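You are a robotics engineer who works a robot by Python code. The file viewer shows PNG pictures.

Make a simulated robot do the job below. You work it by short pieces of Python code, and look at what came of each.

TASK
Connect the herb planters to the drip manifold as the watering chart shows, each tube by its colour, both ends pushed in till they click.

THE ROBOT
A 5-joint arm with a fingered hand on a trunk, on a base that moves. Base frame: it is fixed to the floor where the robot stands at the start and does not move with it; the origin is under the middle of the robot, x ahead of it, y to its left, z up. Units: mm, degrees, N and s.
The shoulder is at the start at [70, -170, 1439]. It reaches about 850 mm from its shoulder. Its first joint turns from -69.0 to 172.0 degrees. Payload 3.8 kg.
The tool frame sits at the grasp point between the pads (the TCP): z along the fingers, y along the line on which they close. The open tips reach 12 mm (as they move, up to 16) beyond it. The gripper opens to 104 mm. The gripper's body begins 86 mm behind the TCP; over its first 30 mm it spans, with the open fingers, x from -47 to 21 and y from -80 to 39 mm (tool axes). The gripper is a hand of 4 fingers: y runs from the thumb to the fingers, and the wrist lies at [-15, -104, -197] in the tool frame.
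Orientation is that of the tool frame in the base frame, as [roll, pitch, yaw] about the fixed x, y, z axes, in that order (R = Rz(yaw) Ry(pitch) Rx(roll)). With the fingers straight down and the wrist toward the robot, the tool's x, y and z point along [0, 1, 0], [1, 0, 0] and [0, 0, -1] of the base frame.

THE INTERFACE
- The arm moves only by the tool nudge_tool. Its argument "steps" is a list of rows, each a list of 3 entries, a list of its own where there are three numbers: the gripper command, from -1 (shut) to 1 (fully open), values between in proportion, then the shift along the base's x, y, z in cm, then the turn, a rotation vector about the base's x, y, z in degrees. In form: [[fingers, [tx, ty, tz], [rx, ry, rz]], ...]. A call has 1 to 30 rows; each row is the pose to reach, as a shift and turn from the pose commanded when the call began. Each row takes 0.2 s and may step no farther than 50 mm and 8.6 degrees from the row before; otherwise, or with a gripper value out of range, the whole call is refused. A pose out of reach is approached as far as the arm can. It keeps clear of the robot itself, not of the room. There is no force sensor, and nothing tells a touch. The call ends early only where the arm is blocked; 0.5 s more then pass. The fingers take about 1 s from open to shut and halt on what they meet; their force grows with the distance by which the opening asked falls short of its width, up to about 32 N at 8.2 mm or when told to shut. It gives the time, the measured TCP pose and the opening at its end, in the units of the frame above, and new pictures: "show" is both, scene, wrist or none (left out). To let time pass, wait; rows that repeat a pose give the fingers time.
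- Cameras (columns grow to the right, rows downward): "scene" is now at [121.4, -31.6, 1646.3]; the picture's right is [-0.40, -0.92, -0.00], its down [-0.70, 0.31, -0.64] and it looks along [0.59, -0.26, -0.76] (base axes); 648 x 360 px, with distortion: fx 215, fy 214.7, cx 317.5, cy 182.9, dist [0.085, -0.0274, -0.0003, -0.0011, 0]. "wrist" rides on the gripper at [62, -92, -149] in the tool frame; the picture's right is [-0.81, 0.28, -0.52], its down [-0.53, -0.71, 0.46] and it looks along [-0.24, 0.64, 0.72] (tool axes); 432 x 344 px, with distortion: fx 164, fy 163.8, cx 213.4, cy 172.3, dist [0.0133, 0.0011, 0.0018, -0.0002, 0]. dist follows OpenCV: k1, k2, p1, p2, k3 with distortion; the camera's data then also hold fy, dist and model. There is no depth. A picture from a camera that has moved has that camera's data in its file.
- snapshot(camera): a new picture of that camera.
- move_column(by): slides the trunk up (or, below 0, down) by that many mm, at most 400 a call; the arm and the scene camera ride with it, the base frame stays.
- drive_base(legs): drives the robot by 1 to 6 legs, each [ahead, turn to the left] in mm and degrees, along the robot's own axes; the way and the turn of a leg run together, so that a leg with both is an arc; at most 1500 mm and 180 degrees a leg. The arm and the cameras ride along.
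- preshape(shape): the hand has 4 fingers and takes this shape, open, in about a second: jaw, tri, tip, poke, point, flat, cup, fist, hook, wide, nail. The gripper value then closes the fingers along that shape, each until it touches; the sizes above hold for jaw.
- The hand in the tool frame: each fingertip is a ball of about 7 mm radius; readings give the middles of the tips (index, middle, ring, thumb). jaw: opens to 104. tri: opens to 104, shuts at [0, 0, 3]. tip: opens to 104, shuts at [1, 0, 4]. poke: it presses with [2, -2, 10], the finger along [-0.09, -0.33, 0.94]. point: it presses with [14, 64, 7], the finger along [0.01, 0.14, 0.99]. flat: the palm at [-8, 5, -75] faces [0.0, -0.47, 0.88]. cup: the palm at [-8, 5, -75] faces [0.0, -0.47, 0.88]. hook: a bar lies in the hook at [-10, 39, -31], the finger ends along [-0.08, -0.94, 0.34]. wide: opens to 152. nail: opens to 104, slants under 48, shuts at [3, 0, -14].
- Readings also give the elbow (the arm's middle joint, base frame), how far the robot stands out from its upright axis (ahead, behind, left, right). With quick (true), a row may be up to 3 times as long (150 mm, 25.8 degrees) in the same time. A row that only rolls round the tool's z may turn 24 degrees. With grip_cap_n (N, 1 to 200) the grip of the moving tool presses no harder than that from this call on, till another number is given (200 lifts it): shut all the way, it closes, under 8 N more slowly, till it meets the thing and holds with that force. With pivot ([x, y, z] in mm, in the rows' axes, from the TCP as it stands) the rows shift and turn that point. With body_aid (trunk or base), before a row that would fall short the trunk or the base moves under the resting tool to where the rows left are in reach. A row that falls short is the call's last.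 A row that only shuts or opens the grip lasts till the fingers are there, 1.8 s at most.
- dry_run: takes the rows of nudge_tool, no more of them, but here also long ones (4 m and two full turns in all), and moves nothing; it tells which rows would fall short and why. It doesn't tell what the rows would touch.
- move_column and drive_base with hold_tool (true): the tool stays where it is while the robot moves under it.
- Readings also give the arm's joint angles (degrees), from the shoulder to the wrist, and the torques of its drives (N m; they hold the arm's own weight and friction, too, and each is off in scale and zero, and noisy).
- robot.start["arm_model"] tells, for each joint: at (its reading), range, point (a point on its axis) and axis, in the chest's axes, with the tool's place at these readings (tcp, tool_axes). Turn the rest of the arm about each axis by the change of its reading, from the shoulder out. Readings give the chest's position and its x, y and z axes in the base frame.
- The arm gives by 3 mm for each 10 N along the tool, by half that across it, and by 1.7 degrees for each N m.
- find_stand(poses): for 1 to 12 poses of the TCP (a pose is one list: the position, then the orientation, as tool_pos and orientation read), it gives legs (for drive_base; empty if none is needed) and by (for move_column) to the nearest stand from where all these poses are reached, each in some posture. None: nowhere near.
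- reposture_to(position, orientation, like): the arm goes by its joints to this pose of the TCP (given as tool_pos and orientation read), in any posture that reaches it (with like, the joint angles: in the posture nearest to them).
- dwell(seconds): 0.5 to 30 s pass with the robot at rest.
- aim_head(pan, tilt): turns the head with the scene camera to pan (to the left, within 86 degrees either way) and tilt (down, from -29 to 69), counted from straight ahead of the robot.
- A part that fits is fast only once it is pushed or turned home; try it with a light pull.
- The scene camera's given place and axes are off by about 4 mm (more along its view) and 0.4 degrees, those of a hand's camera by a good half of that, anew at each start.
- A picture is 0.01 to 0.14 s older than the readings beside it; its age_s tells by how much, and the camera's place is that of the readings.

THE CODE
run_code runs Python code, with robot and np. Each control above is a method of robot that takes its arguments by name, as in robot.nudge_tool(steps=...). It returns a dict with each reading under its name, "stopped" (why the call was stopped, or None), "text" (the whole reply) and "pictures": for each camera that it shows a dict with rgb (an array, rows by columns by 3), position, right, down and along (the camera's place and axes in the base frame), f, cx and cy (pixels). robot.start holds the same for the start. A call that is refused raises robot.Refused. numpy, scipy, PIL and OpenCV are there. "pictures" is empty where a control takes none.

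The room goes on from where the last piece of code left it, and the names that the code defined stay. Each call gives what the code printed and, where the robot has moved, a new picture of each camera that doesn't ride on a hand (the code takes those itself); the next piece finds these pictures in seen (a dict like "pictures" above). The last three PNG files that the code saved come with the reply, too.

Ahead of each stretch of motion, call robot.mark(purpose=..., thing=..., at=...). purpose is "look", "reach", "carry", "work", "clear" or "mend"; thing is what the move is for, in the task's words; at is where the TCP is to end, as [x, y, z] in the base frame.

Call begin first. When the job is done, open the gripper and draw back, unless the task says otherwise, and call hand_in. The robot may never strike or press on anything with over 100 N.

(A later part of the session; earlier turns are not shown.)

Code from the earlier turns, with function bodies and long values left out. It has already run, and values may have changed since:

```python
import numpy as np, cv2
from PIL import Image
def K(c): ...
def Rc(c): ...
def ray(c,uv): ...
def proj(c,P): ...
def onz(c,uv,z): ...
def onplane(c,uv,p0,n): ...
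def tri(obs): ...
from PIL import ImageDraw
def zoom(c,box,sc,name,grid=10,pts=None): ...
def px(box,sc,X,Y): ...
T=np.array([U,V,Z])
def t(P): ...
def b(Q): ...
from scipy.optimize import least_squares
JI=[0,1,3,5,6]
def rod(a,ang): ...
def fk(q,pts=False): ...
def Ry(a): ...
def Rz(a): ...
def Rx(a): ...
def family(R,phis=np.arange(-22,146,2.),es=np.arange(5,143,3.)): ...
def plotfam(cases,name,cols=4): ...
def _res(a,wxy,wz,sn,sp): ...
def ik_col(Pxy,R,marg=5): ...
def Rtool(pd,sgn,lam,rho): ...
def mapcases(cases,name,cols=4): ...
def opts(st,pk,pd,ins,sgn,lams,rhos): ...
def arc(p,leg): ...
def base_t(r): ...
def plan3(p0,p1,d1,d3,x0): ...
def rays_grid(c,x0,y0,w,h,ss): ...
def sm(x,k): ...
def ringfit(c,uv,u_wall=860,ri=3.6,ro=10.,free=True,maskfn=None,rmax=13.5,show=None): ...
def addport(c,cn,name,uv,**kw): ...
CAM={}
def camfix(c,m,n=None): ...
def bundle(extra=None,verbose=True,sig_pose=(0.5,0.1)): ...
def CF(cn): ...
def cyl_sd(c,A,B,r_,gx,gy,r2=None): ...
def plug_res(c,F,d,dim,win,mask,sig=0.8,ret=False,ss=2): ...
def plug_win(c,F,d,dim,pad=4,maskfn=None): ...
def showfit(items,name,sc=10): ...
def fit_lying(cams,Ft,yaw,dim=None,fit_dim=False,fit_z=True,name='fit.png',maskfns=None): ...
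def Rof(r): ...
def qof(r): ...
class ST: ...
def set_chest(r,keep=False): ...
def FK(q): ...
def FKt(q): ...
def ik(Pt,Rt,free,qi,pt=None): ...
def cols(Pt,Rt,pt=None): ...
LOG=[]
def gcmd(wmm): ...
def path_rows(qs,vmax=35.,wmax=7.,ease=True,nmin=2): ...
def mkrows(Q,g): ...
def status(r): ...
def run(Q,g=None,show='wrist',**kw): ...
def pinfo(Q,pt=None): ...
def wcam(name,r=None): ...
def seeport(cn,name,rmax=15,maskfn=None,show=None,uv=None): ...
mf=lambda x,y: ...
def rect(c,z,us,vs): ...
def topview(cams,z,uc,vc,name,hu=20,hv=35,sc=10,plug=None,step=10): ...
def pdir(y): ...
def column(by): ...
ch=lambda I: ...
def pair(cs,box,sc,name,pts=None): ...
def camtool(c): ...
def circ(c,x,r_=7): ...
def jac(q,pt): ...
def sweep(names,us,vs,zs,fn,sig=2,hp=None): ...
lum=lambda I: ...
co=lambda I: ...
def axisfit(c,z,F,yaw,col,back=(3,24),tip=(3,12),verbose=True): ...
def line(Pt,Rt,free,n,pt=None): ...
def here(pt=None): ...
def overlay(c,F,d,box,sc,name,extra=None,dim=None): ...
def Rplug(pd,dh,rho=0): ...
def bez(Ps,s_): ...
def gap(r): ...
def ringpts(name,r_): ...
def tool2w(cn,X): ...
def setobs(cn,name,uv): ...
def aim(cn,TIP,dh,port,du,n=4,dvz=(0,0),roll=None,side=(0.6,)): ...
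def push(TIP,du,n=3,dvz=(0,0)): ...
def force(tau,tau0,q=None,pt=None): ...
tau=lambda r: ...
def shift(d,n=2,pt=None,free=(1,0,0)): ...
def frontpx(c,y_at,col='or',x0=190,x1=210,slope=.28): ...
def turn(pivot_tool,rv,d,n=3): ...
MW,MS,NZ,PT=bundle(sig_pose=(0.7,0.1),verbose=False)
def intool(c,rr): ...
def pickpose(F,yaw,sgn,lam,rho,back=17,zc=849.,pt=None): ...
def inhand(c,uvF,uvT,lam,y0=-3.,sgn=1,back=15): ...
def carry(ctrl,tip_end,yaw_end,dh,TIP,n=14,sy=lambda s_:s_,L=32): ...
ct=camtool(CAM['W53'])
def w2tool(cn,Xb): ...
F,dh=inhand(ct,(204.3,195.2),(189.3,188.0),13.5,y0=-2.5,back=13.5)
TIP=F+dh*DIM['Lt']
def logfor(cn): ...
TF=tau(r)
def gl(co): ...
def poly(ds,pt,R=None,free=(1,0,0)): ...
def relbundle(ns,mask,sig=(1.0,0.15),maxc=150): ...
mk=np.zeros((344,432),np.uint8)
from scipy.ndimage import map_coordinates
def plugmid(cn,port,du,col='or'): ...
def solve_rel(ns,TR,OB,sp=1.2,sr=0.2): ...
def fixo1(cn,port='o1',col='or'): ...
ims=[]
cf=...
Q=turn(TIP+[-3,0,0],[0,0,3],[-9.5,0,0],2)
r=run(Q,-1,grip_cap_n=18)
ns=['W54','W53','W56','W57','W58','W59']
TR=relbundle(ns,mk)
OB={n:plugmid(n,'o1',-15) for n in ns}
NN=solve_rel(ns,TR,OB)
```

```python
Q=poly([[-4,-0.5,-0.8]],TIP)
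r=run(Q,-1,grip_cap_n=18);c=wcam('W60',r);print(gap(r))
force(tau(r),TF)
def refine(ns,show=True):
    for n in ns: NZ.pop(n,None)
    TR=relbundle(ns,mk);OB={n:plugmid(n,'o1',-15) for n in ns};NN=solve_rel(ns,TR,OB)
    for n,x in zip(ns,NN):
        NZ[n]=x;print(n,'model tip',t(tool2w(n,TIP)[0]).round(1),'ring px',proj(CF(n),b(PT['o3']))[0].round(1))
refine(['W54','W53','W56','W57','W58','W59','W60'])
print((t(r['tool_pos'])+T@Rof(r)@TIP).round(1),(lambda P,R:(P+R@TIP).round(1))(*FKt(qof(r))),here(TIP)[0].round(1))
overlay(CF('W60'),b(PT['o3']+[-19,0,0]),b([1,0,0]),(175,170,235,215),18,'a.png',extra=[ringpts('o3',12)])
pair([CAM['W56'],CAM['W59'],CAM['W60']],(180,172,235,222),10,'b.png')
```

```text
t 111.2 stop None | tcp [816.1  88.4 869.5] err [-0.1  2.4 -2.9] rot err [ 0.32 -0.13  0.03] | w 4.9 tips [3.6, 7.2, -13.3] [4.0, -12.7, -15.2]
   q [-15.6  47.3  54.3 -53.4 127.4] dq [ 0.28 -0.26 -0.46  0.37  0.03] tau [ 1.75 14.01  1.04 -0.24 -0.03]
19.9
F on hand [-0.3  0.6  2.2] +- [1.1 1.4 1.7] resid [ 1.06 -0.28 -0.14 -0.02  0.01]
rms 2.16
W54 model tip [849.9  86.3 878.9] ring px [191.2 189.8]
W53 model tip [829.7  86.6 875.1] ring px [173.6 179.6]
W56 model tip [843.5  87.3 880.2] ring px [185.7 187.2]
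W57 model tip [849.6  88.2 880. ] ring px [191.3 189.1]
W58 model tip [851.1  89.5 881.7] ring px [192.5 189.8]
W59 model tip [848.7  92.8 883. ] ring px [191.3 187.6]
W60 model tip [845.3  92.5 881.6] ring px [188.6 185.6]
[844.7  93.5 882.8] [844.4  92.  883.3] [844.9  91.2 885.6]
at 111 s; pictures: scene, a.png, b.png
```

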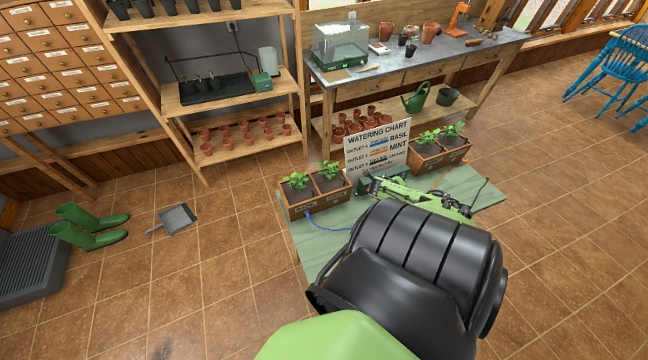

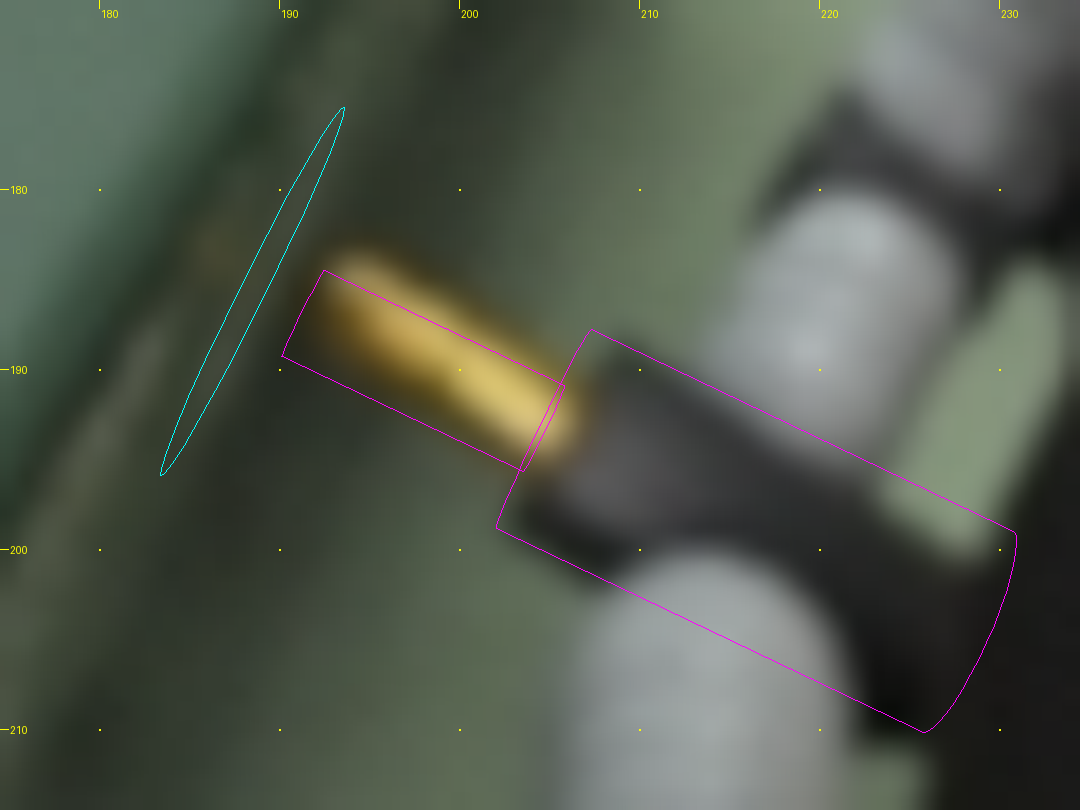

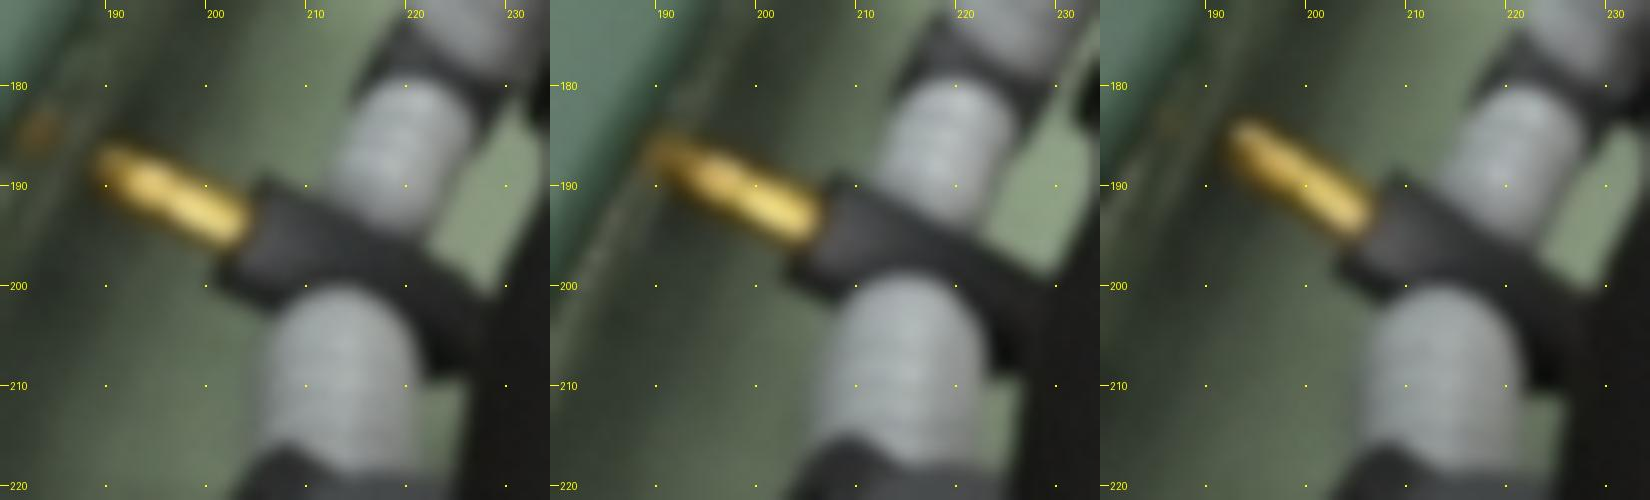

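```python
for lam in(15,20,25):
    F9,d9=inhand(ct,(205.5,194.0),(191.3,187.3),lam,y0=-1.3,back=12);print('   W59 tip',t(tool2w('W59',F9+d9*15.8)[0]).round(1))
    F9,d9=inhand(ct,(205.7,193.6),(192.7,185.5),lam,y0=-1.5,back=12);print('   W60 tip',t(tool2w('W60',F9+d9*15.8)[0]).round(1))
TIP_old,dh_old=TIP.copy(),dh.copy()
F,dh=inhand(ct,(205.7,193.6),(192.7,185.5),19,y0=-1.5,back=12);TIP=F+dh*15.8
Q=aim('W60',TIP,dh,'o3',-7,n=3,dvz=(0.5,0.5),side=(1.,));pinfo(Q,TIP);P,R=FKt(Q[-1]);print('camera',(P+R@[62,-92,-149]).round(0),'thumb',(P+R@[4,-12,-15]).round(0),'index',(P+R@[4,8,-13]).round(0))
print(ST.dX)
```

```text
lam 15 yaw 2.6 F [ 15.4  -0.8 -11.7] tip [30.7 -0.1 -7.6] at pinch [  3.9  -1.3 -14.8] tip px [191.7 187.5]
   W59 tip [848.1  91.6 883.9]
lam 15 yaw 10.4 F [ 15.    0.7 -10.4] tip [30.   3.5 -6.4] at pinch [  3.6  -1.5 -13.4] tip px [193.  185.7]
   W60 tip [844.4  87.4 881.8]
lam 20 yaw 5.7 F [ 15.1  -0.1 -10.7] tip [29.9  1.5 -5.3] at pinch [  3.9  -1.3 -14.8] tip px [192.  187.6]
   W59 tip [847.9  89.6 881.8]
lam 20 yaw 13.5 F [14.6  1.3 -9.4] tip [29.1  5.  -4.2] at pinch [  3.7  -1.5 -13.4] tip px [193.3 185.9]
   W60 tip [844.1  85.6 879.8]
lam 25 yaw 8.8 F [14.8  0.5 -9.7] tip [28.9  2.9 -3.1] at pinch [  4.   -1.3 -14.7] tip px [192.4 187.8]
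   W59 tip [847.6  87.7 879.8]
lam 25 yaw 16.4 F [14.3  1.9 -8.6] tip [28.1  6.3 -2.2] at pinch [  3.9  -1.5 -13.4] tip px [193.8 186.2]
   W60 tip [843.7  83.8 877.8]
lam 19 yaw 12.9 F [14.7  1.2 -9.6] tip [29.3  4.7 -4.6] at pinch [  3.6  -1.5 -13.4] tip px [193.3 185.9]
tip [844.2  86.  880.2] dir [ 0.979 -0.199 -0.053] -> [841.7  88.4 880. ]
[843.  85. 884.] x [0.96 0.14 0.24] y [ 0.1  -0.98  0.17] q [-19.  48.  56. -49. 128.]
[842.  86. 884.] x [0.94 0.2  0.27] y [ 0.16 -0.98  0.15] q [-22.  49.  57. -44. 129.]
[841.  87. 884.] x [0.92 0.25 0.29] y [ 0.23 -0.97  0.12] q [-24.  50.  57. -38. 130.]
camera [ 805.  195. 1019.] thumb [811.  97. 884.] index [816.  78. 885.]
[ 0.39322225  1.31961229 -4.00574533]
at 111 s; pictures: none, as the robot has not moved
```

```python
r=run(Q,-1,grip_cap_n=18);c=wcam('W61',r);print(gap(r));TF=tau(r)
refine(['W54','W53','W56','W57','W59','W60','W61'])
overlay(CF('W61'),tool2w('W61',F)[0],tool2w('W61',F)[1]@dh,(165,165,225,215),18,'a.png',extra=[ringpts('o3',12)])
def enh(c,box,sc,name,lo=25,hi=130):
    c2=dict(c);c2['rgb']=((c['rgb'].astype(float)-lo)/(hi-lo)*255).clip(0,255).astype('uint8');zoom(c2,box,sc,name)
enh(c,(165,165,215,205),24,'b.png')
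```

```text
t 112.2 stop None | tcp [813.8  86.1 868.1] err [-0.9  2.  -2.4] rot err [ 0.15  0.45 -0.17] | w 4.9 tips [3.6, 7.2, -13.3] [4.0, -12.7, -15.2]
   q [-23.7  49.6  56.1 -38.3 129.4] dq [ 0.54 -0.46 -0.63  0.07 -0.61] tau [-0.28 14.62  1.36 -0.21  0.05]
19.9
rms 2.15
W54 model tip [848.8  80.  877.8] ring px [191.2 189.9]
W53 model tip [826.9  80.  873.9] ring px [172.1 179.5]
W56 model tip [843.4  79.9 878.1] ring px [186.3 187.8]
W57 model tip [848.5  82.9 878.9] ring px [191.6 188.5]
W59 model tip [848.2  86.6 881.7] ring px [191.8 187.7]
W60 model tip [843.7  86.5 881.1] ring px [188.2 185.6]
W61 model tip [837.6  87.3 880.1] ring px [184.3 181.2]
at 112 s; pictures: scene, a.png, b.png
```

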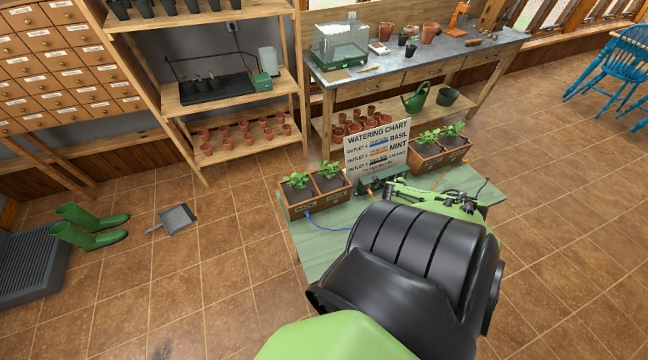

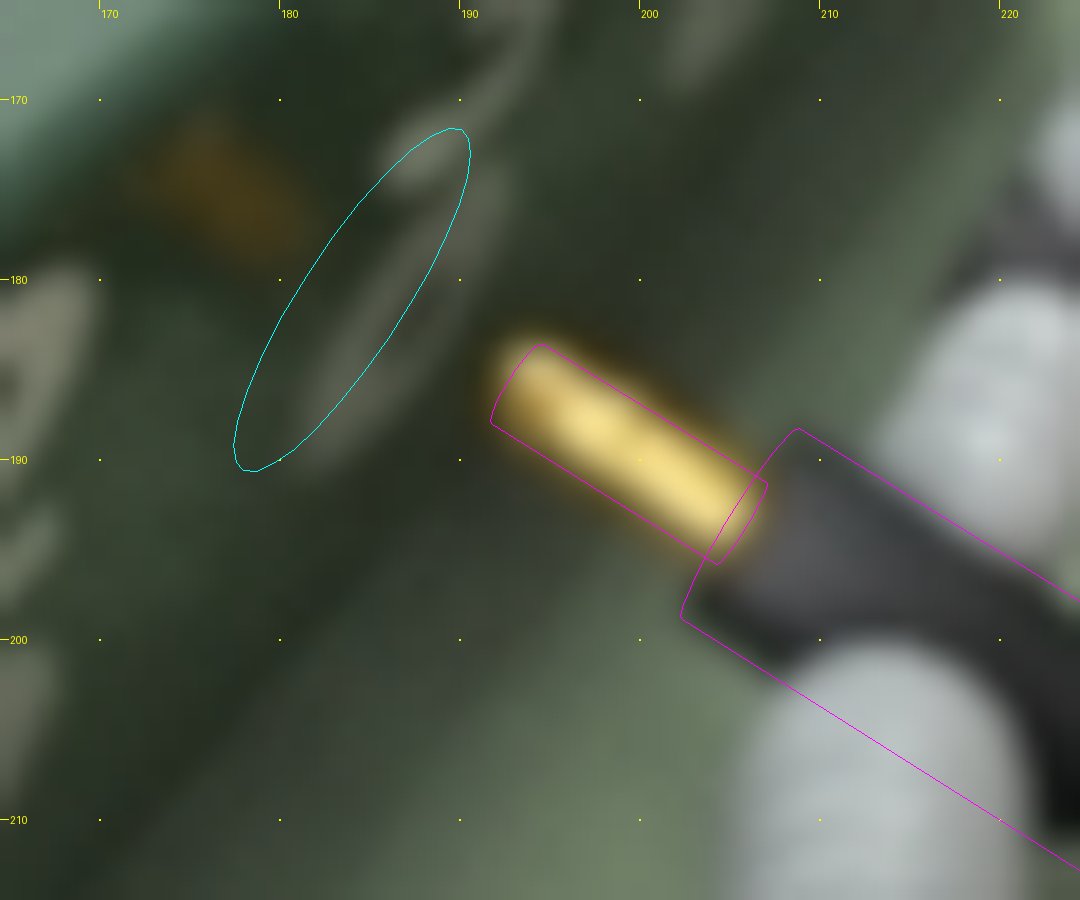

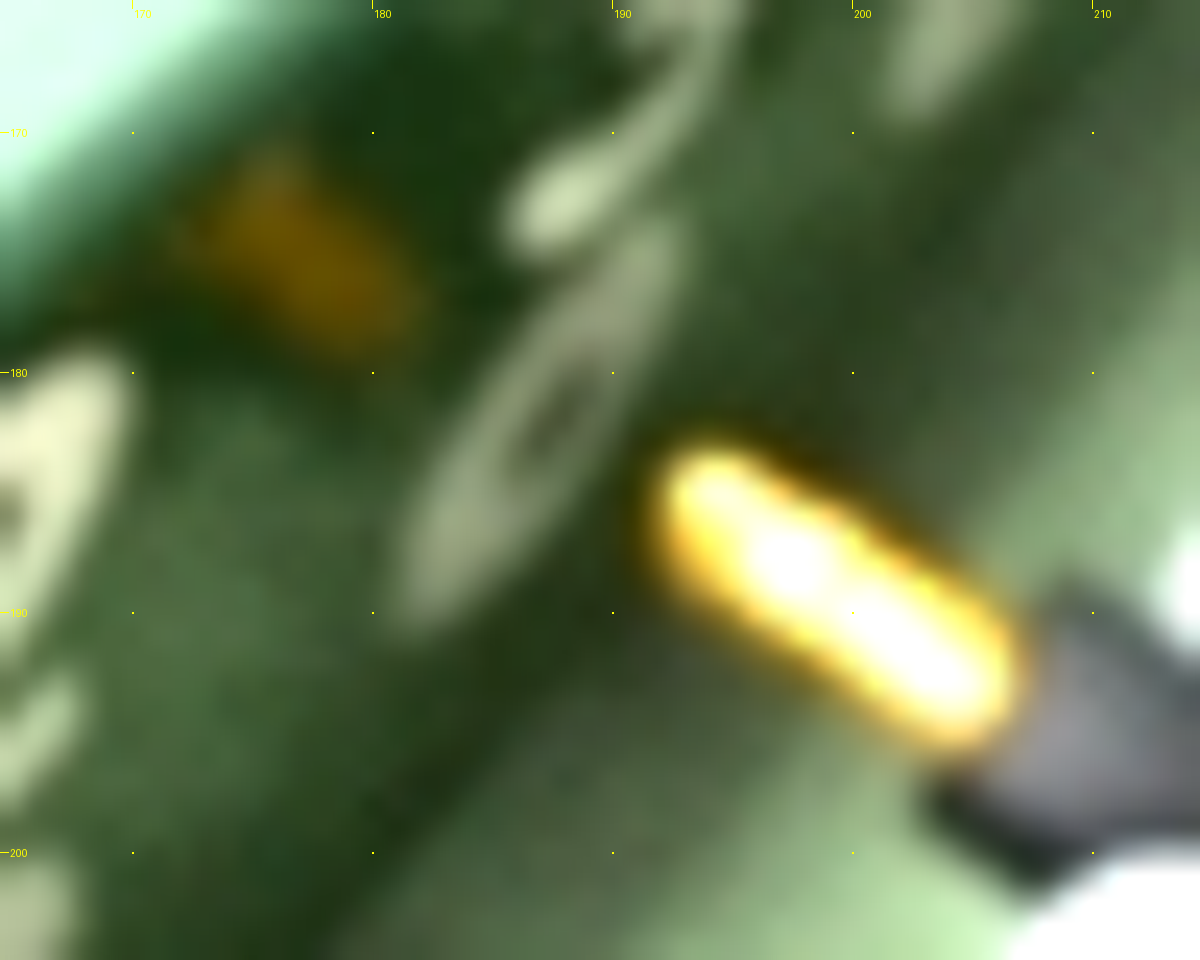

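```python
NZ.pop('W61',None)
import matplotlib;matplotlib.use('Agg');import matplotlib.pyplot as plt
lin=(CAM['W61']['rgb']/255.)**2.2
def prof(lin,p,d,s_,w_=(-.7,0,.7)):
    d=np.array(d,float)/np.linalg.norm(d);n_=np.array([-d[1],d[0]])
    return np.mean([np.array([map_coordinates(lin[...,j],(np.array(p)+k*n_+np.outer(s_,d)).T[::-1],order=3) for j in range(3)]).T for k in w_],axis=0)
cf=CF('W61');p3=proj(cf,b(PT['o3']))[0];ud=proj(cf,b(PT['o3']+[-5,0,0]))[0]-p3;print(p3,ud,np.degrees(np.arctan2(ud[1],ud[0])),t(cf['position']))
s_=np.arange(-16,24,.1);fig,ax=plt.subplots(2,2,figsize=(16,11))
pr=prof(lin,(187.4,182.2),ud,s_);ax[0,0].plot(s_,pr[:,0],'r',s_,pr[:,1],'g',s_,pr[:,2],'b');ax[0,0].set_ylim(0,.12);ax[0,0].grid();ax[0,0].set_xticks(range(-16,24,2))
ax[0,1].plot(s_,pr[:,0]-pr[:,2]*1.2);ax[0,1].plot(s_,(pr[:,0]-pr[:,2]*1.2)*15);ax[0,1].set_ylim(0,.8);ax[0,1].grid();ax[0,1].set_xticks(range(-16,24,2))
s2=np.arange(-15,15,.1);nd=[-ud[1],ud[0]]
for k,sc_ in[(-10,20),(0,10),(8,1),(12,1),(18,1)]:
    pr=prof(lin,np.array([187.4,182.2])+k*ud/np.linalg.norm(ud),nd,s2);ax[1,0].plot(s2,(pr[:,0]-(pr[:,2]*1.2 if k else 0))*sc_,label=str(k))
ax[1,0].legend();ax[1,0].grid();ax[1,0].set_xticks(range(-14,15,2))
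for k in(-7,-5,5,7):
    pr=prof(lin,np.array([187.4,182.2])+k*np.array(nd)/np.linalg.norm(ud),ud,s2,(0,));ax[1,1].plot(s2,pr[:,1],label=str(k))
ax[1,1].set_ylim(0,.15);ax[1,1].legend();ax[1,1].grid()
plt.tight_layout();plt.savefig('a.png',dpi=90)
enh(CAM['W61'],(80,185,180,285),12,'b.png',20,170)
```

```text
Traceback (most recent call last):
  File "code112", line 3, in <module>
    import matplotlib;matplotlib.use('Agg');import matplotlib.pyplot as plt
    ^^^^^^^^^^^^^^^^^
ModuleNotFoundError: No module named 'matplotlib'
at 112 s; pictures: none, as the robot has not moved
```

```python
lin=(CAM['W61']['rgb']/255.)**2.2
def prof(lin,p,d,s_,w_=(-.7,0,.7)):
    d=np.array(d,float)/np.linalg.norm(d);n_=np.array([-d[1],d[0]])
    return np.mean([np.array([map_coordinates(lin[...,j],(np.array(p)+k*n_+np.outer(s_,d)).T[::-1],order=3) for j in range(3)]).T for k in w_],axis=0)
cf=CF('W61');p3=proj(cf,b(PT['o3']))[0];ud=proj(cf,b(PT['o3']+[-5,0,0]))[0]-p3;print(p3,ud,np.degrees(np.arctan2(ud[1],ud[0])),t(cf['position']))
ud/=np.linalg.norm(ud);nd=np.array([-ud[1],ud[0]]);pc=np.array([187.4,182.2])
s_=np.arange(-13,13,.5);pr=prof(lin,pc,ud,s_)
for x,y in zip(s_,pr): print(x,(y*1000).round(0).astype(int),int(round((y[0]-y[2])*1000)),end=' | ')
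print();s2=np.arange(-12,12.1,1)
for k in(-10,0,8,12,18):
    pr=prof(lin,pc+k*ud,nd,s2);print(k,((pr[:,0]-(pr[:,2] if k else 0))*1000).round(0).astype(int).tolist())
s2=np.arange(-5,5.1,.5)
for k in(-7,-5,5,7):
    pr=prof(lin,pc+k*nd,ud,s2,(0,));print(k,(pr[:,0]*1000).round(0).astype(int).tolist())
enh(CAM['W61'],(70,175,180,285),11,'b.png',20,170)
```

```text
[185.99081427 180.82729653] [3.8235001  2.40541978] 32.17459780900561 [ 803.18497294  197.59567902 1015.02948707]
-13.0 [48 35  5] 43 | -12.5 [48 36  5] 43 | -12.0 [50 37  6] 44 | -11.5 [50 38  6] 44 | -11.0 [49 37  6] 43 | -10.5 [48 36  6] 42 | -10.0 [47 35  6] 41 | -9.5 [45 34  6] 38 | -9.0 [42 34  7] 34 | -8.5 [39 33  8] 31 | -8.0 [36 33  9] 27 | -7.5 [32 32 10] 23 | -7.0 [27 30 10] 17 | -6.5 [24 29 11] 13 | -6.0 [21 28 11] 10 | -5.5 [18 26 11] 8 | -5.0 [17 26 11] 6 | -4.5 [17 27 12] 6 | -4.0 [21 31 16] 6 | -3.5 [31 42 23] 8 | -3.0 [47 59 36] 12 | -2.5 [65 77 49] 16 | -2.0 [77 88 58] 19 | -1.5 [74 85 56] 18 | -1.0 [61 70 45] 16 | -0.5 [45 52 32] 13 | 0.0 [36 42 25] 11 | 0.5 [38 45 27] 11 | 1.0 [44 53 33] 12 | 1.5 [47 56 35] 12 | 2.0 [42 52 31] 11 | 2.5 [34 44 24] 10 | 3.0 [26 34 16] 10 | 3.5 [22 27 11] 11 | 4.0 [22 25  8] 13 | 4.5 [28 29  8] 20 | 5.0 [47 42 11] 36 | 5.5 [91 75 21] 70 | 6.0 [165 130  40] 125 | 6.5 [259 198  63] 196 | 7.0 [349 259  81] 268 | 7.5 [415 300  89] 326 | 8.0 [455 325  92] 363 | 8.5 [486 347  97] 389 | 9.0 [528 382 111] 418 | 9.5 [594 442 139] 455 | 10.0 [675 521 179] 497 | 10.5 [748 594 217] 531 | 11.0 [797 646 244] 554 | 11.5 [824 672 254] 570 | 12.0 [825 669 247] 578 | 12.5 [798 641 226] 572 | 
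-10 [4, 3, 3, 3, 3, 3, 3, 5, 10, 19, 31, 40, 41, 35, 24, 12, 6, 4, 5, 6, 5, 6, 7, 8, 8]
0 [33, 38, 51, 71, 87, 87, 85, 86, 75, 61, 47, 42, 42, 44, 52, 67, 81, 88, 84, 78, 69, 55, 39, 27, 21]
8 [5, 5, 4, 5, 6, 6, 7, 12, 25, 107, 305, 434, 366, 231, 118, 47, 16, 8, 5, 5, 5, 5, 5, 4, 4]
12 [6, 5, 5, 6, 6, 7, 10, 18, 44, 160, 395, 594, 602, 416, 181, 64, 27, 12, 8, 7, 6, 7, 6, 7, 8]
18 [9, 8, 8, 10, 11, 12, 16, 28, 62, 158, 381, 595, 628, 451, 214, 95, 45, 24, 16, 15, 14, 13, 13, 12, 13]
-7 [128, 134, 119, 92, 67, 55, 60, 73, 86, 93, 91, 82, 69, 54, 40, 31, 27, 25, 24, 22, 21]
-5 [31, 32, 30, 30, 36, 50, 67, 80, 88, 91, 89, 83, 73, 59, 45, 33, 26, 22, 21, 20, 20]
5 [24, 26, 30, 38, 52, 69, 85, 95, 97, 94, 90, 84, 71, 55, 41, 29, 22, 19, 18, 18, 18]
7 [30, 30, 31, 36, 44, 57, 71, 83, 89, 88, 81, 68, 53, 40, 28, 20, 17, 16, 16, 17, 17]
at 112 s; pictures: b.png
```

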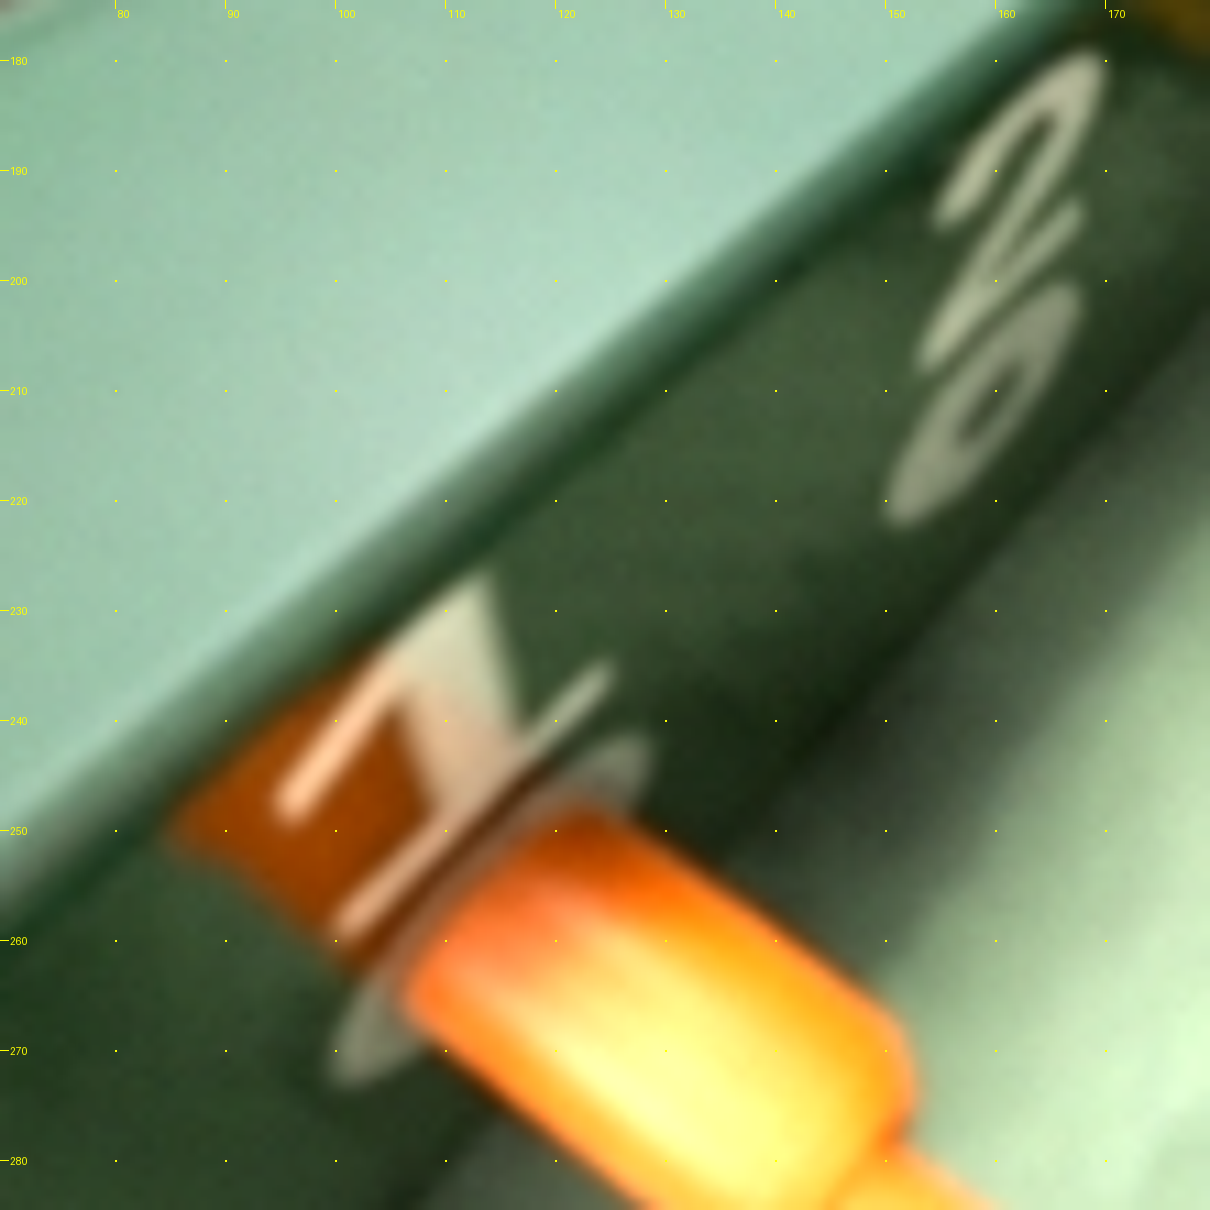

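```python
robot.mark(purpose='work',thing='black tube, left plug into outlet 3',at=b([832,86,869]).round().tolist())
Q=poly([[2.5,0.3,0.4],[5,0.6,0.8]],TIP)
r=run(Q,-1,grip_cap_n=18);c=wcam('W62',r);print(gap(r));force(tau(r),TF)
def relmove(n0,n1,pt,mask,planes=True):
    """true motion of a tool point between two close pictures; features get their depth from known planes"""
    TR=relbundle([n0,n1],mask,maxc=200);c0=CF(n0);c1=camfix(CAM[n1],MW);Xs=[];keep=[]
    for k,p_ in enumerate(TR[0]):
        X=t(onplane(c0,p_,b([849.3,0,0]),b([1,0,0])));d_=T@ray(c0,p_)
        if d_[0]>0.03 and 845<X[2]<917 and -30<X[1]<205: Xs.append(b(X));keep.append(k);continue
        X=t(onplane(c0,p_,b([903,0,0]),b([1,0,0])))
        if d_[0]>0.03 and 940<X[2]<1150 and -60<X[1]<260: Xs.append(b(X));keep.append(k);continue
        if d_[0]<-0.1 and d_[2]>-.35: Xs.append(c0['position']+ray(c0,p_)/np.linalg.norm(ray(c0,p_))*3000);keep.append(k)
    Xs=np.array(Xs);uv=TR[1][keep]
    f=lambda x:np.r_[((proj(camfix(c1,x),Xs)-uv)/.2).ravel(),x/[2,2,2,.3,.3,.3]]
    so=least_squares(f,np.zeros(6),loss='soft_l1');NZ[n1]=so.x;dep=np.linalg.norm(Xs-c0['position'],axis=1)
    d=t(tool2w(n1,pt)[0]-tool2w(n0,pt)[0]);print(len(keep),'near',(dep<200).sum(),'far',(dep>2000).sum(),'med res px',np.median(np.abs(so.fun[:-6])*.2).round(2),'moved',d.round(2));return d
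mk2=np.zeros((344,432),np.uint8);mk2[4:130,4:428]=255;mk2[130:290,4:170]=255;mk2[130:168,170:235]=255;mk2[110:130,300:]=0
relmove('W61','W62',TIP,mk2)
enh(c,(165,165,215,205),24,'b.png')
```

```text
t 113.1 stop None | tcp [819.   85.9 868.7] err [-0.7  1.3 -2.6] rot err [ 0.12  0.28 -0.06] | w 4.9 tips [3.6, 7.2, -13.3] [4.0, -12.7, -15.2]
   q [-22.8  49.6  55.6 -38.4 128.8] dq [ 0.32 -0.34 -0.42  0.11 -0.27] tau [ 0.79 14.42  0.81 -0.16 -0.07]
19.9
F on hand [-4.8  3.6  7. ] +- [2.2 1.7 2.7] resid [ 0.76  0.32  0.14 -0.03 -0.07]
99 near 66 far 15 med res px 0.27 moved [5.01 0.39 0.4 ]
at 113 s; pictures: scene, b.png
```

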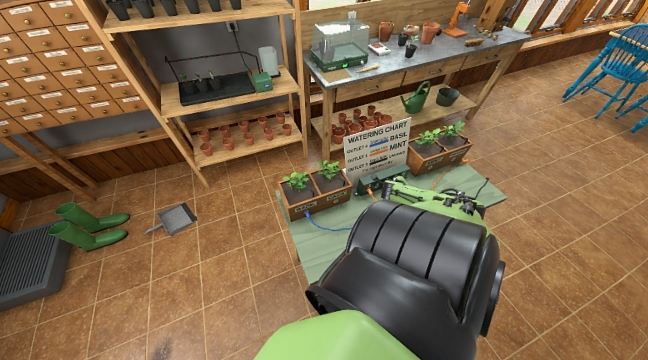

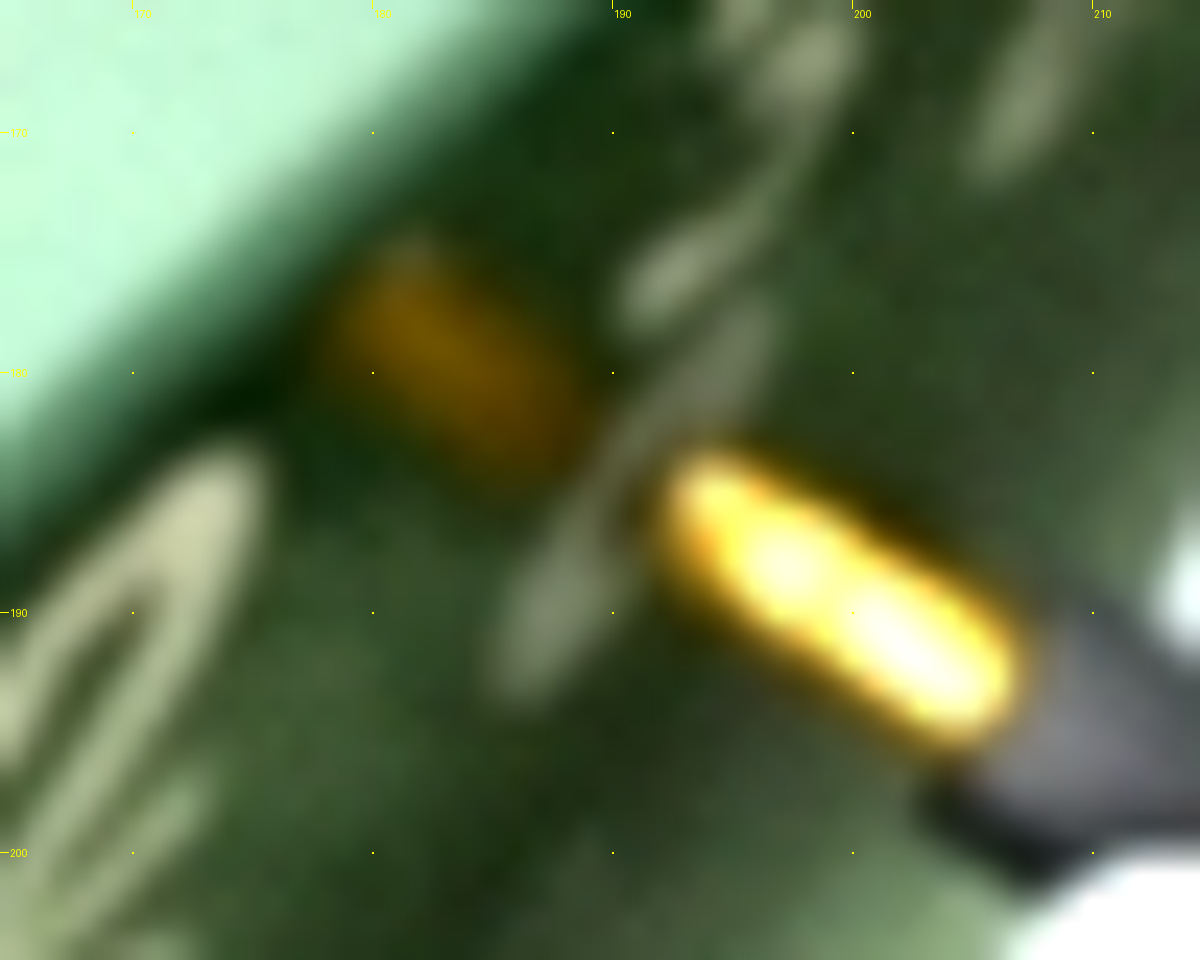

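```python
Q=poly([[2,0.3,-0.6],[4,0.4,-0.5],[6,0.5,-0.4]],TIP)
r=run(Q,-1,grip_cap_n=18);c=wcam('W63',r);print(gap(r));force(tau(r),TF)
relmove('W62','W63',TIP,mk2)
enh(c,(175,168,230,212),22,'b.png',20,190)
```

```text
t 114.2 stop None | tcp [822.7  84.5 868.1] err [-3.  -0.6 -2.8] rot err [ 0.1   0.35 -0.18] | w 4.9 tips [4.9, 7.8, -12.4] [2.7, -13.0, -15.5]
   q [-21.1  49.2  53.7 -37.8 127.4] dq [ 0.32 -0.43 -0.9   0.44 -0.3 ] tau [ 2.92 15.58  2.74  0.66  0.11]
20.8
F on hand [-7.1  0.7  3.8] +- [2.2 1.7 2.8] resid [ 0.52 -0.15  0.06 -0.02  0.  ]
109 near 77 far 16 med res px 0.14 moved [ 3.36 -1.24 -1.51]
at 114 s; pictures: scene, b.png
```

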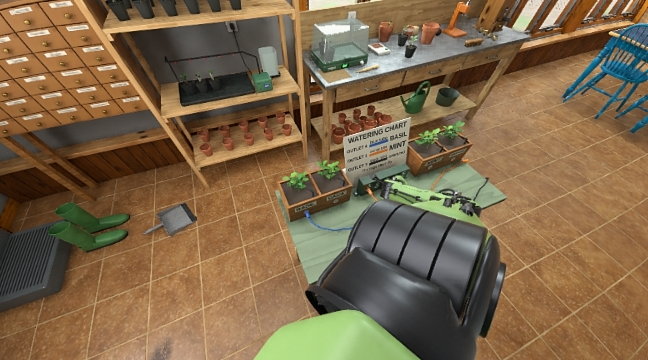

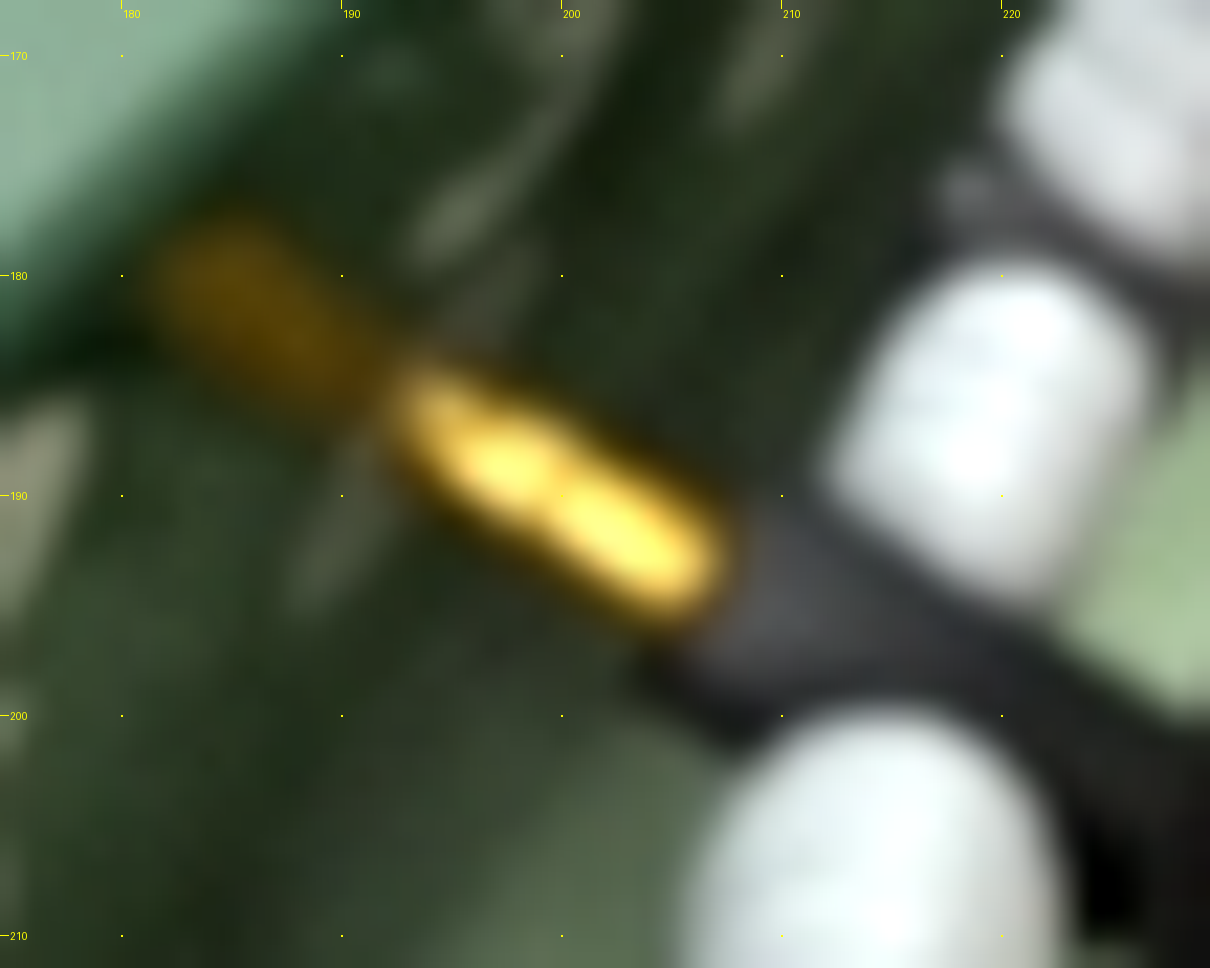

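```python
def brassbase(cn,p0,d):
    lin=(CAM[cn]['rgb']/255.)**2.2;d=np.array(d,float)/np.linalg.norm(d);n_=np.array([-d[1],d[0]]);out=[]
    s2=np.arange(-5,5.01,.1)
    for k in(-10,-7,-3):
        y=prof(lin,np.array(p0)+k*d,n_,s2,(-1,0,1));y=y[:,0]-y[:,2];y=np.sqrt(np.clip(y-.1*y.max(),0,None));out.append((y*s2).sum()/y.sum())
    s_=np.arange(-4,4,.05);y=prof(lin,np.array(p0)+out[2]*n_,d,s_,(-1.5,-.7,0,.7,1.5));y=y[:,0]-y[:,2];e=s_[np.argmin(np.abs(y-y[:15].mean()/2))]
    return np.array(p0)+e*d+out[2]*n_,np.round(out,2)
for cn in['W61','W62','W63']: print(cn,*brassbase(cn,(205.9,193.7),ud))
c1=CF('W61');foot=onplane(c1,pc-0.6*ud-0.6*nd,b([849.3,0,0]),b([1,0,0]));hole=onplane(c1,pc-0.9*ud-0.3*nd,b([849.3,0,0]),b([1,0,0]));print(t(foot).round(1),t(hole).round(1))
for cn in['W61','W62','W63']: print(cn,'foot',proj(CF(cn),foot)[0].round(2),'hole at face',proj(CF(cn),hole)[0].round(2))
for cn in['W62','W63']:
    lin=(CAM[cn]['rgb']/255.)**2.2;p_=proj(CF(cn),foot)[0];s_=np.arange(-6,6.1,.5);pr=prof(lin,p_,ud,s_);print(cn,((pr[:,0]-pr[:,2])*1000).round().astype(int).tolist())
    for k in(-7,-6,6,7):
        pr=prof(lin,p_+k*nd,ud,np.arange(-4,4.1,.5),(0,));print('  ',k,(pr[:,0]*1000).round(0).astype(int).tolist())
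```

```text
W61 [205.55393057 193.31112438] [-0.29 -0.28 -0.14]
W62 [205.55631132 193.21344356] [-0.25 -0.26 -0.23]
W63 [205.90264992 193.60189132] [ 0.04 -0.07 -0.08]
[849.3  82.6 873.3] [849.3  83.7 874.1]
W61 foot [187.21 181.37] hole at face [186.8  181.47]
W62 foot [191.01 183.8 ] hole at face [190.62 183.91]
W63 foot [193.18 185.17] hole at face [192.8  185.28]
W62 [38, 35, 32, 30, 27, 24, 22, 19, 18, 18, 18, 17, 18, 20, 26, 43, 74, 118, 169, 216, 250, 272, 299, 338, 384]
   -7 [53, 73, 81, 74, 59, 44, 36, 38, 45, 52, 54, 50, 42, 32, 24, 20, 19]
   -6 [47, 60, 64, 57, 45, 36, 33, 38, 46, 53, 55, 53, 46, 37, 27, 21, 19]
   6 [18, 19, 20, 23, 30, 40, 51, 60, 65, 66, 64, 58, 49, 39, 29, 22, 18]
   7 [20, 21, 22, 25, 31, 41, 53, 63, 69, 70, 65, 57, 47, 35, 26, 20, 18]
W63 [61, 60, 58, 54, 52, 51, 49, 47, 48, 52, 62, 80, 106, 139, 180, 223, 260, 284, 306, 339, 384, 432, 472, 498, 511]
   -7 [36, 52, 68, 76, 72, 59, 44, 34, 33, 37, 39, 37, 32, 26, 20, 18, 18]
   -6 [32, 46, 58, 61, 55, 44, 35, 32, 36, 40, 41, 39, 34, 27, 20, 17, 17]
   6 [24, 24, 24, 23, 24, 28, 33, 41, 48, 53, 54, 52, 47, 39, 31, 25, 21]
   7 [28, 27, 27, 25, 26, 29, 33, 40, 47, 52, 54, 52, 47, 38, 30, 24, 21]
at 114 s; pictures: none, as the robot has not moved
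```

```python
robot.mark(purpose='mend',thing='black tube, left plug: line it up with outlet 3 again',at=b([818,87,870]).round().tolist())
Q=poly([[-5,0.2,0.4],[-9,0.4,0.9],[-7,0.4,0.9]],TIP)
r=run(Q,-1,grip_cap_n=18);c=wcam('W64',r);print(gap(r));force(tau(r),TF)
relmove('W61','W64',TIP,mk2)
print(brassbase('W64',(205.9,193.7),ud),'foot',proj(CF('W64'),foot)[0].round(2),'hole',proj(CF('W64'),hole)[0].round(2))
lin=(CAM['W64']['rgb']/255.)**2.2;p_=proj(CF('W64'),foot)[0];s_=np.arange(-9,9.1,.5);pr=prof(lin,p_,ud,s_);print(((pr[:,0]-pr[:,2])*1000).round().astype(int).tolist())
enh(c,(165,165,215,205),24,'b.png')
```

```text
t 115.0 stop None | tcp [817.5  86.3 869.2] err [-1.2  0.8 -2.6] rot err [ 0.13  0.18 -0.16] | w 5.1 tips [3.7, 8.4, -12.8] [4.4, -12.4, -15.4]
   q [-23.   49.6  55.9 -38.6 128.9] dq [ 0.56 -0.44 -0.75  0.24 -0.53] tau [ 0.93 14.25  0.85 -0.18 -0.07]
20.8
F on hand [-4.4  3.3  6.7] +- [2.1 1.7 2.7] resid [ 0.99  0.22  0.16 -0.04 -0.07]
105 near 69 far 19 med res px 0.18 moved [4.94 1.27 0.4 ]
(array([206.15485649, 193.48268961]), array([-0.12, -0.23, -0.32])) foot [191.41 183.33] hole [191.02 183.43]
[51, 49, 48, 47, 44, 40, 34, 28, 22, 17, 13, 10, 9, 9, 11, 14, 17, 18, 19, 20, 27, 43, 68, 102, 145, 197, 252, 300, 337, 365, 392, 424, 458, 491, 519, 537, 541]
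at 115 s; pictures: scene, b.png
```

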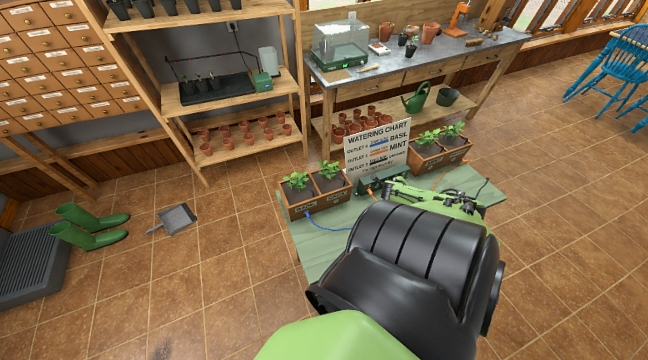

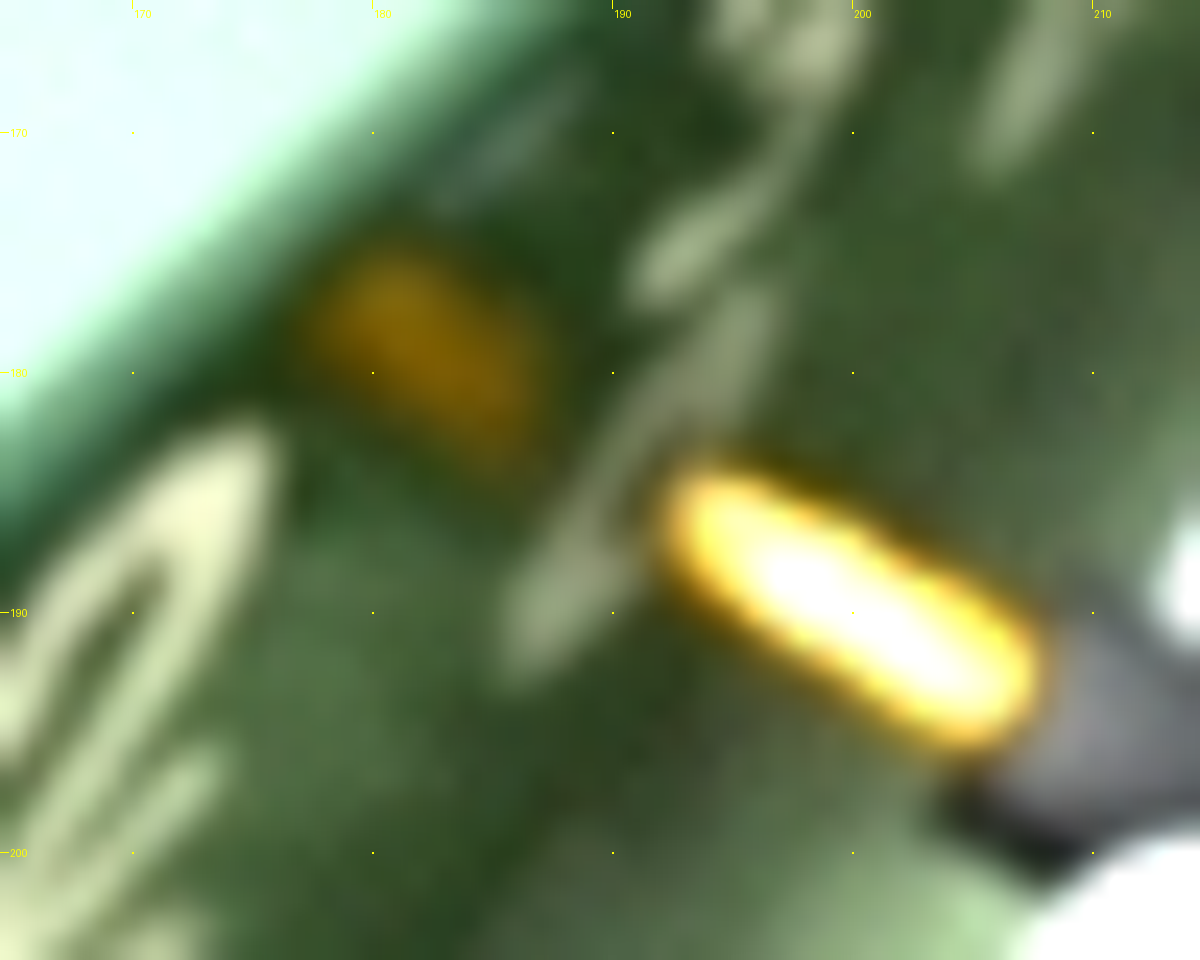

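```python
robot.mark(purpose='work',thing='black tube, left plug into outlet 3',at=b([832,86,869]).round().tolist())
TF=tau(r)
Q=poly([[1.5,-1.0,0.4],[3.5,-1.0,0.4],[5.8,-0.9,0.5]],TIP)
r=run(Q,-1,grip_cap_n=18);c=wcam('W65',r);print(gap(r));force(tau(r),TF)
relmove('W64','W65',TIP,mk2)
def report(cn):
    B_,o=brassbase(cn,(205.9,193.7),ud);E=B_-15*ud+(o[0]-o[2])*2*nd;H_=proj(CF(cn),hole)[0];print('base',B_.round(2),o,'end-hole along u',round((E-H_)@ud,2),'perp',round((E-H_)@nd,2))
for cn in['W61','W62','W63','W64','W65']: report(cn)
enh(c,(175,168,230,212),22,'b.png',20,190)
```

```text
t 116.1 stop None | tcp [821.7  84.7 868.4] err [-2.8  0.1 -3.9] rot err [ 0.38  0.18 -0.26] | w 4.7 tips [3.7, 8.4, -12.8] [2.6, -12.5, -16.3]
   q [-21.6  49.4  54.5 -38.2 127.9] dq [ 0.43 -0.47 -0.75  0.38 -0.26] tau [ 1.63 16.16  2.46  0.28  0.14]
20.9
F on hand [ 1.8 -4.1 -7.9] +- [2.2 1.7 2.7] resid [-0.81 -0.21 -0.12  0.03  0.06]
106 near 72 far 17 med res px 0.2 moved [ 3.21 -1.25 -0.14]
base [205.55 193.31] [-0.29 -0.28 -0.14] end-hole along u 7.18 perp -0.26
base [205.56 193.21] [-0.25 -0.26 -0.23] end-hole along u 2.6 perp -0.12
base [205.9 193.6] [ 0.04 -0.07 -0.08] end-hole along u 0.52 perp 0.3
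base [206.15 193.48] [-0.12 -0.23 -0.32] end-hole along u 3.17 perp 0.85
base [206.37 193.7 ] [-0.05 -0.09 -0.25] end-hole along u 0.85 perp 0.13
at 116 s; pictures: scene, b.png
```

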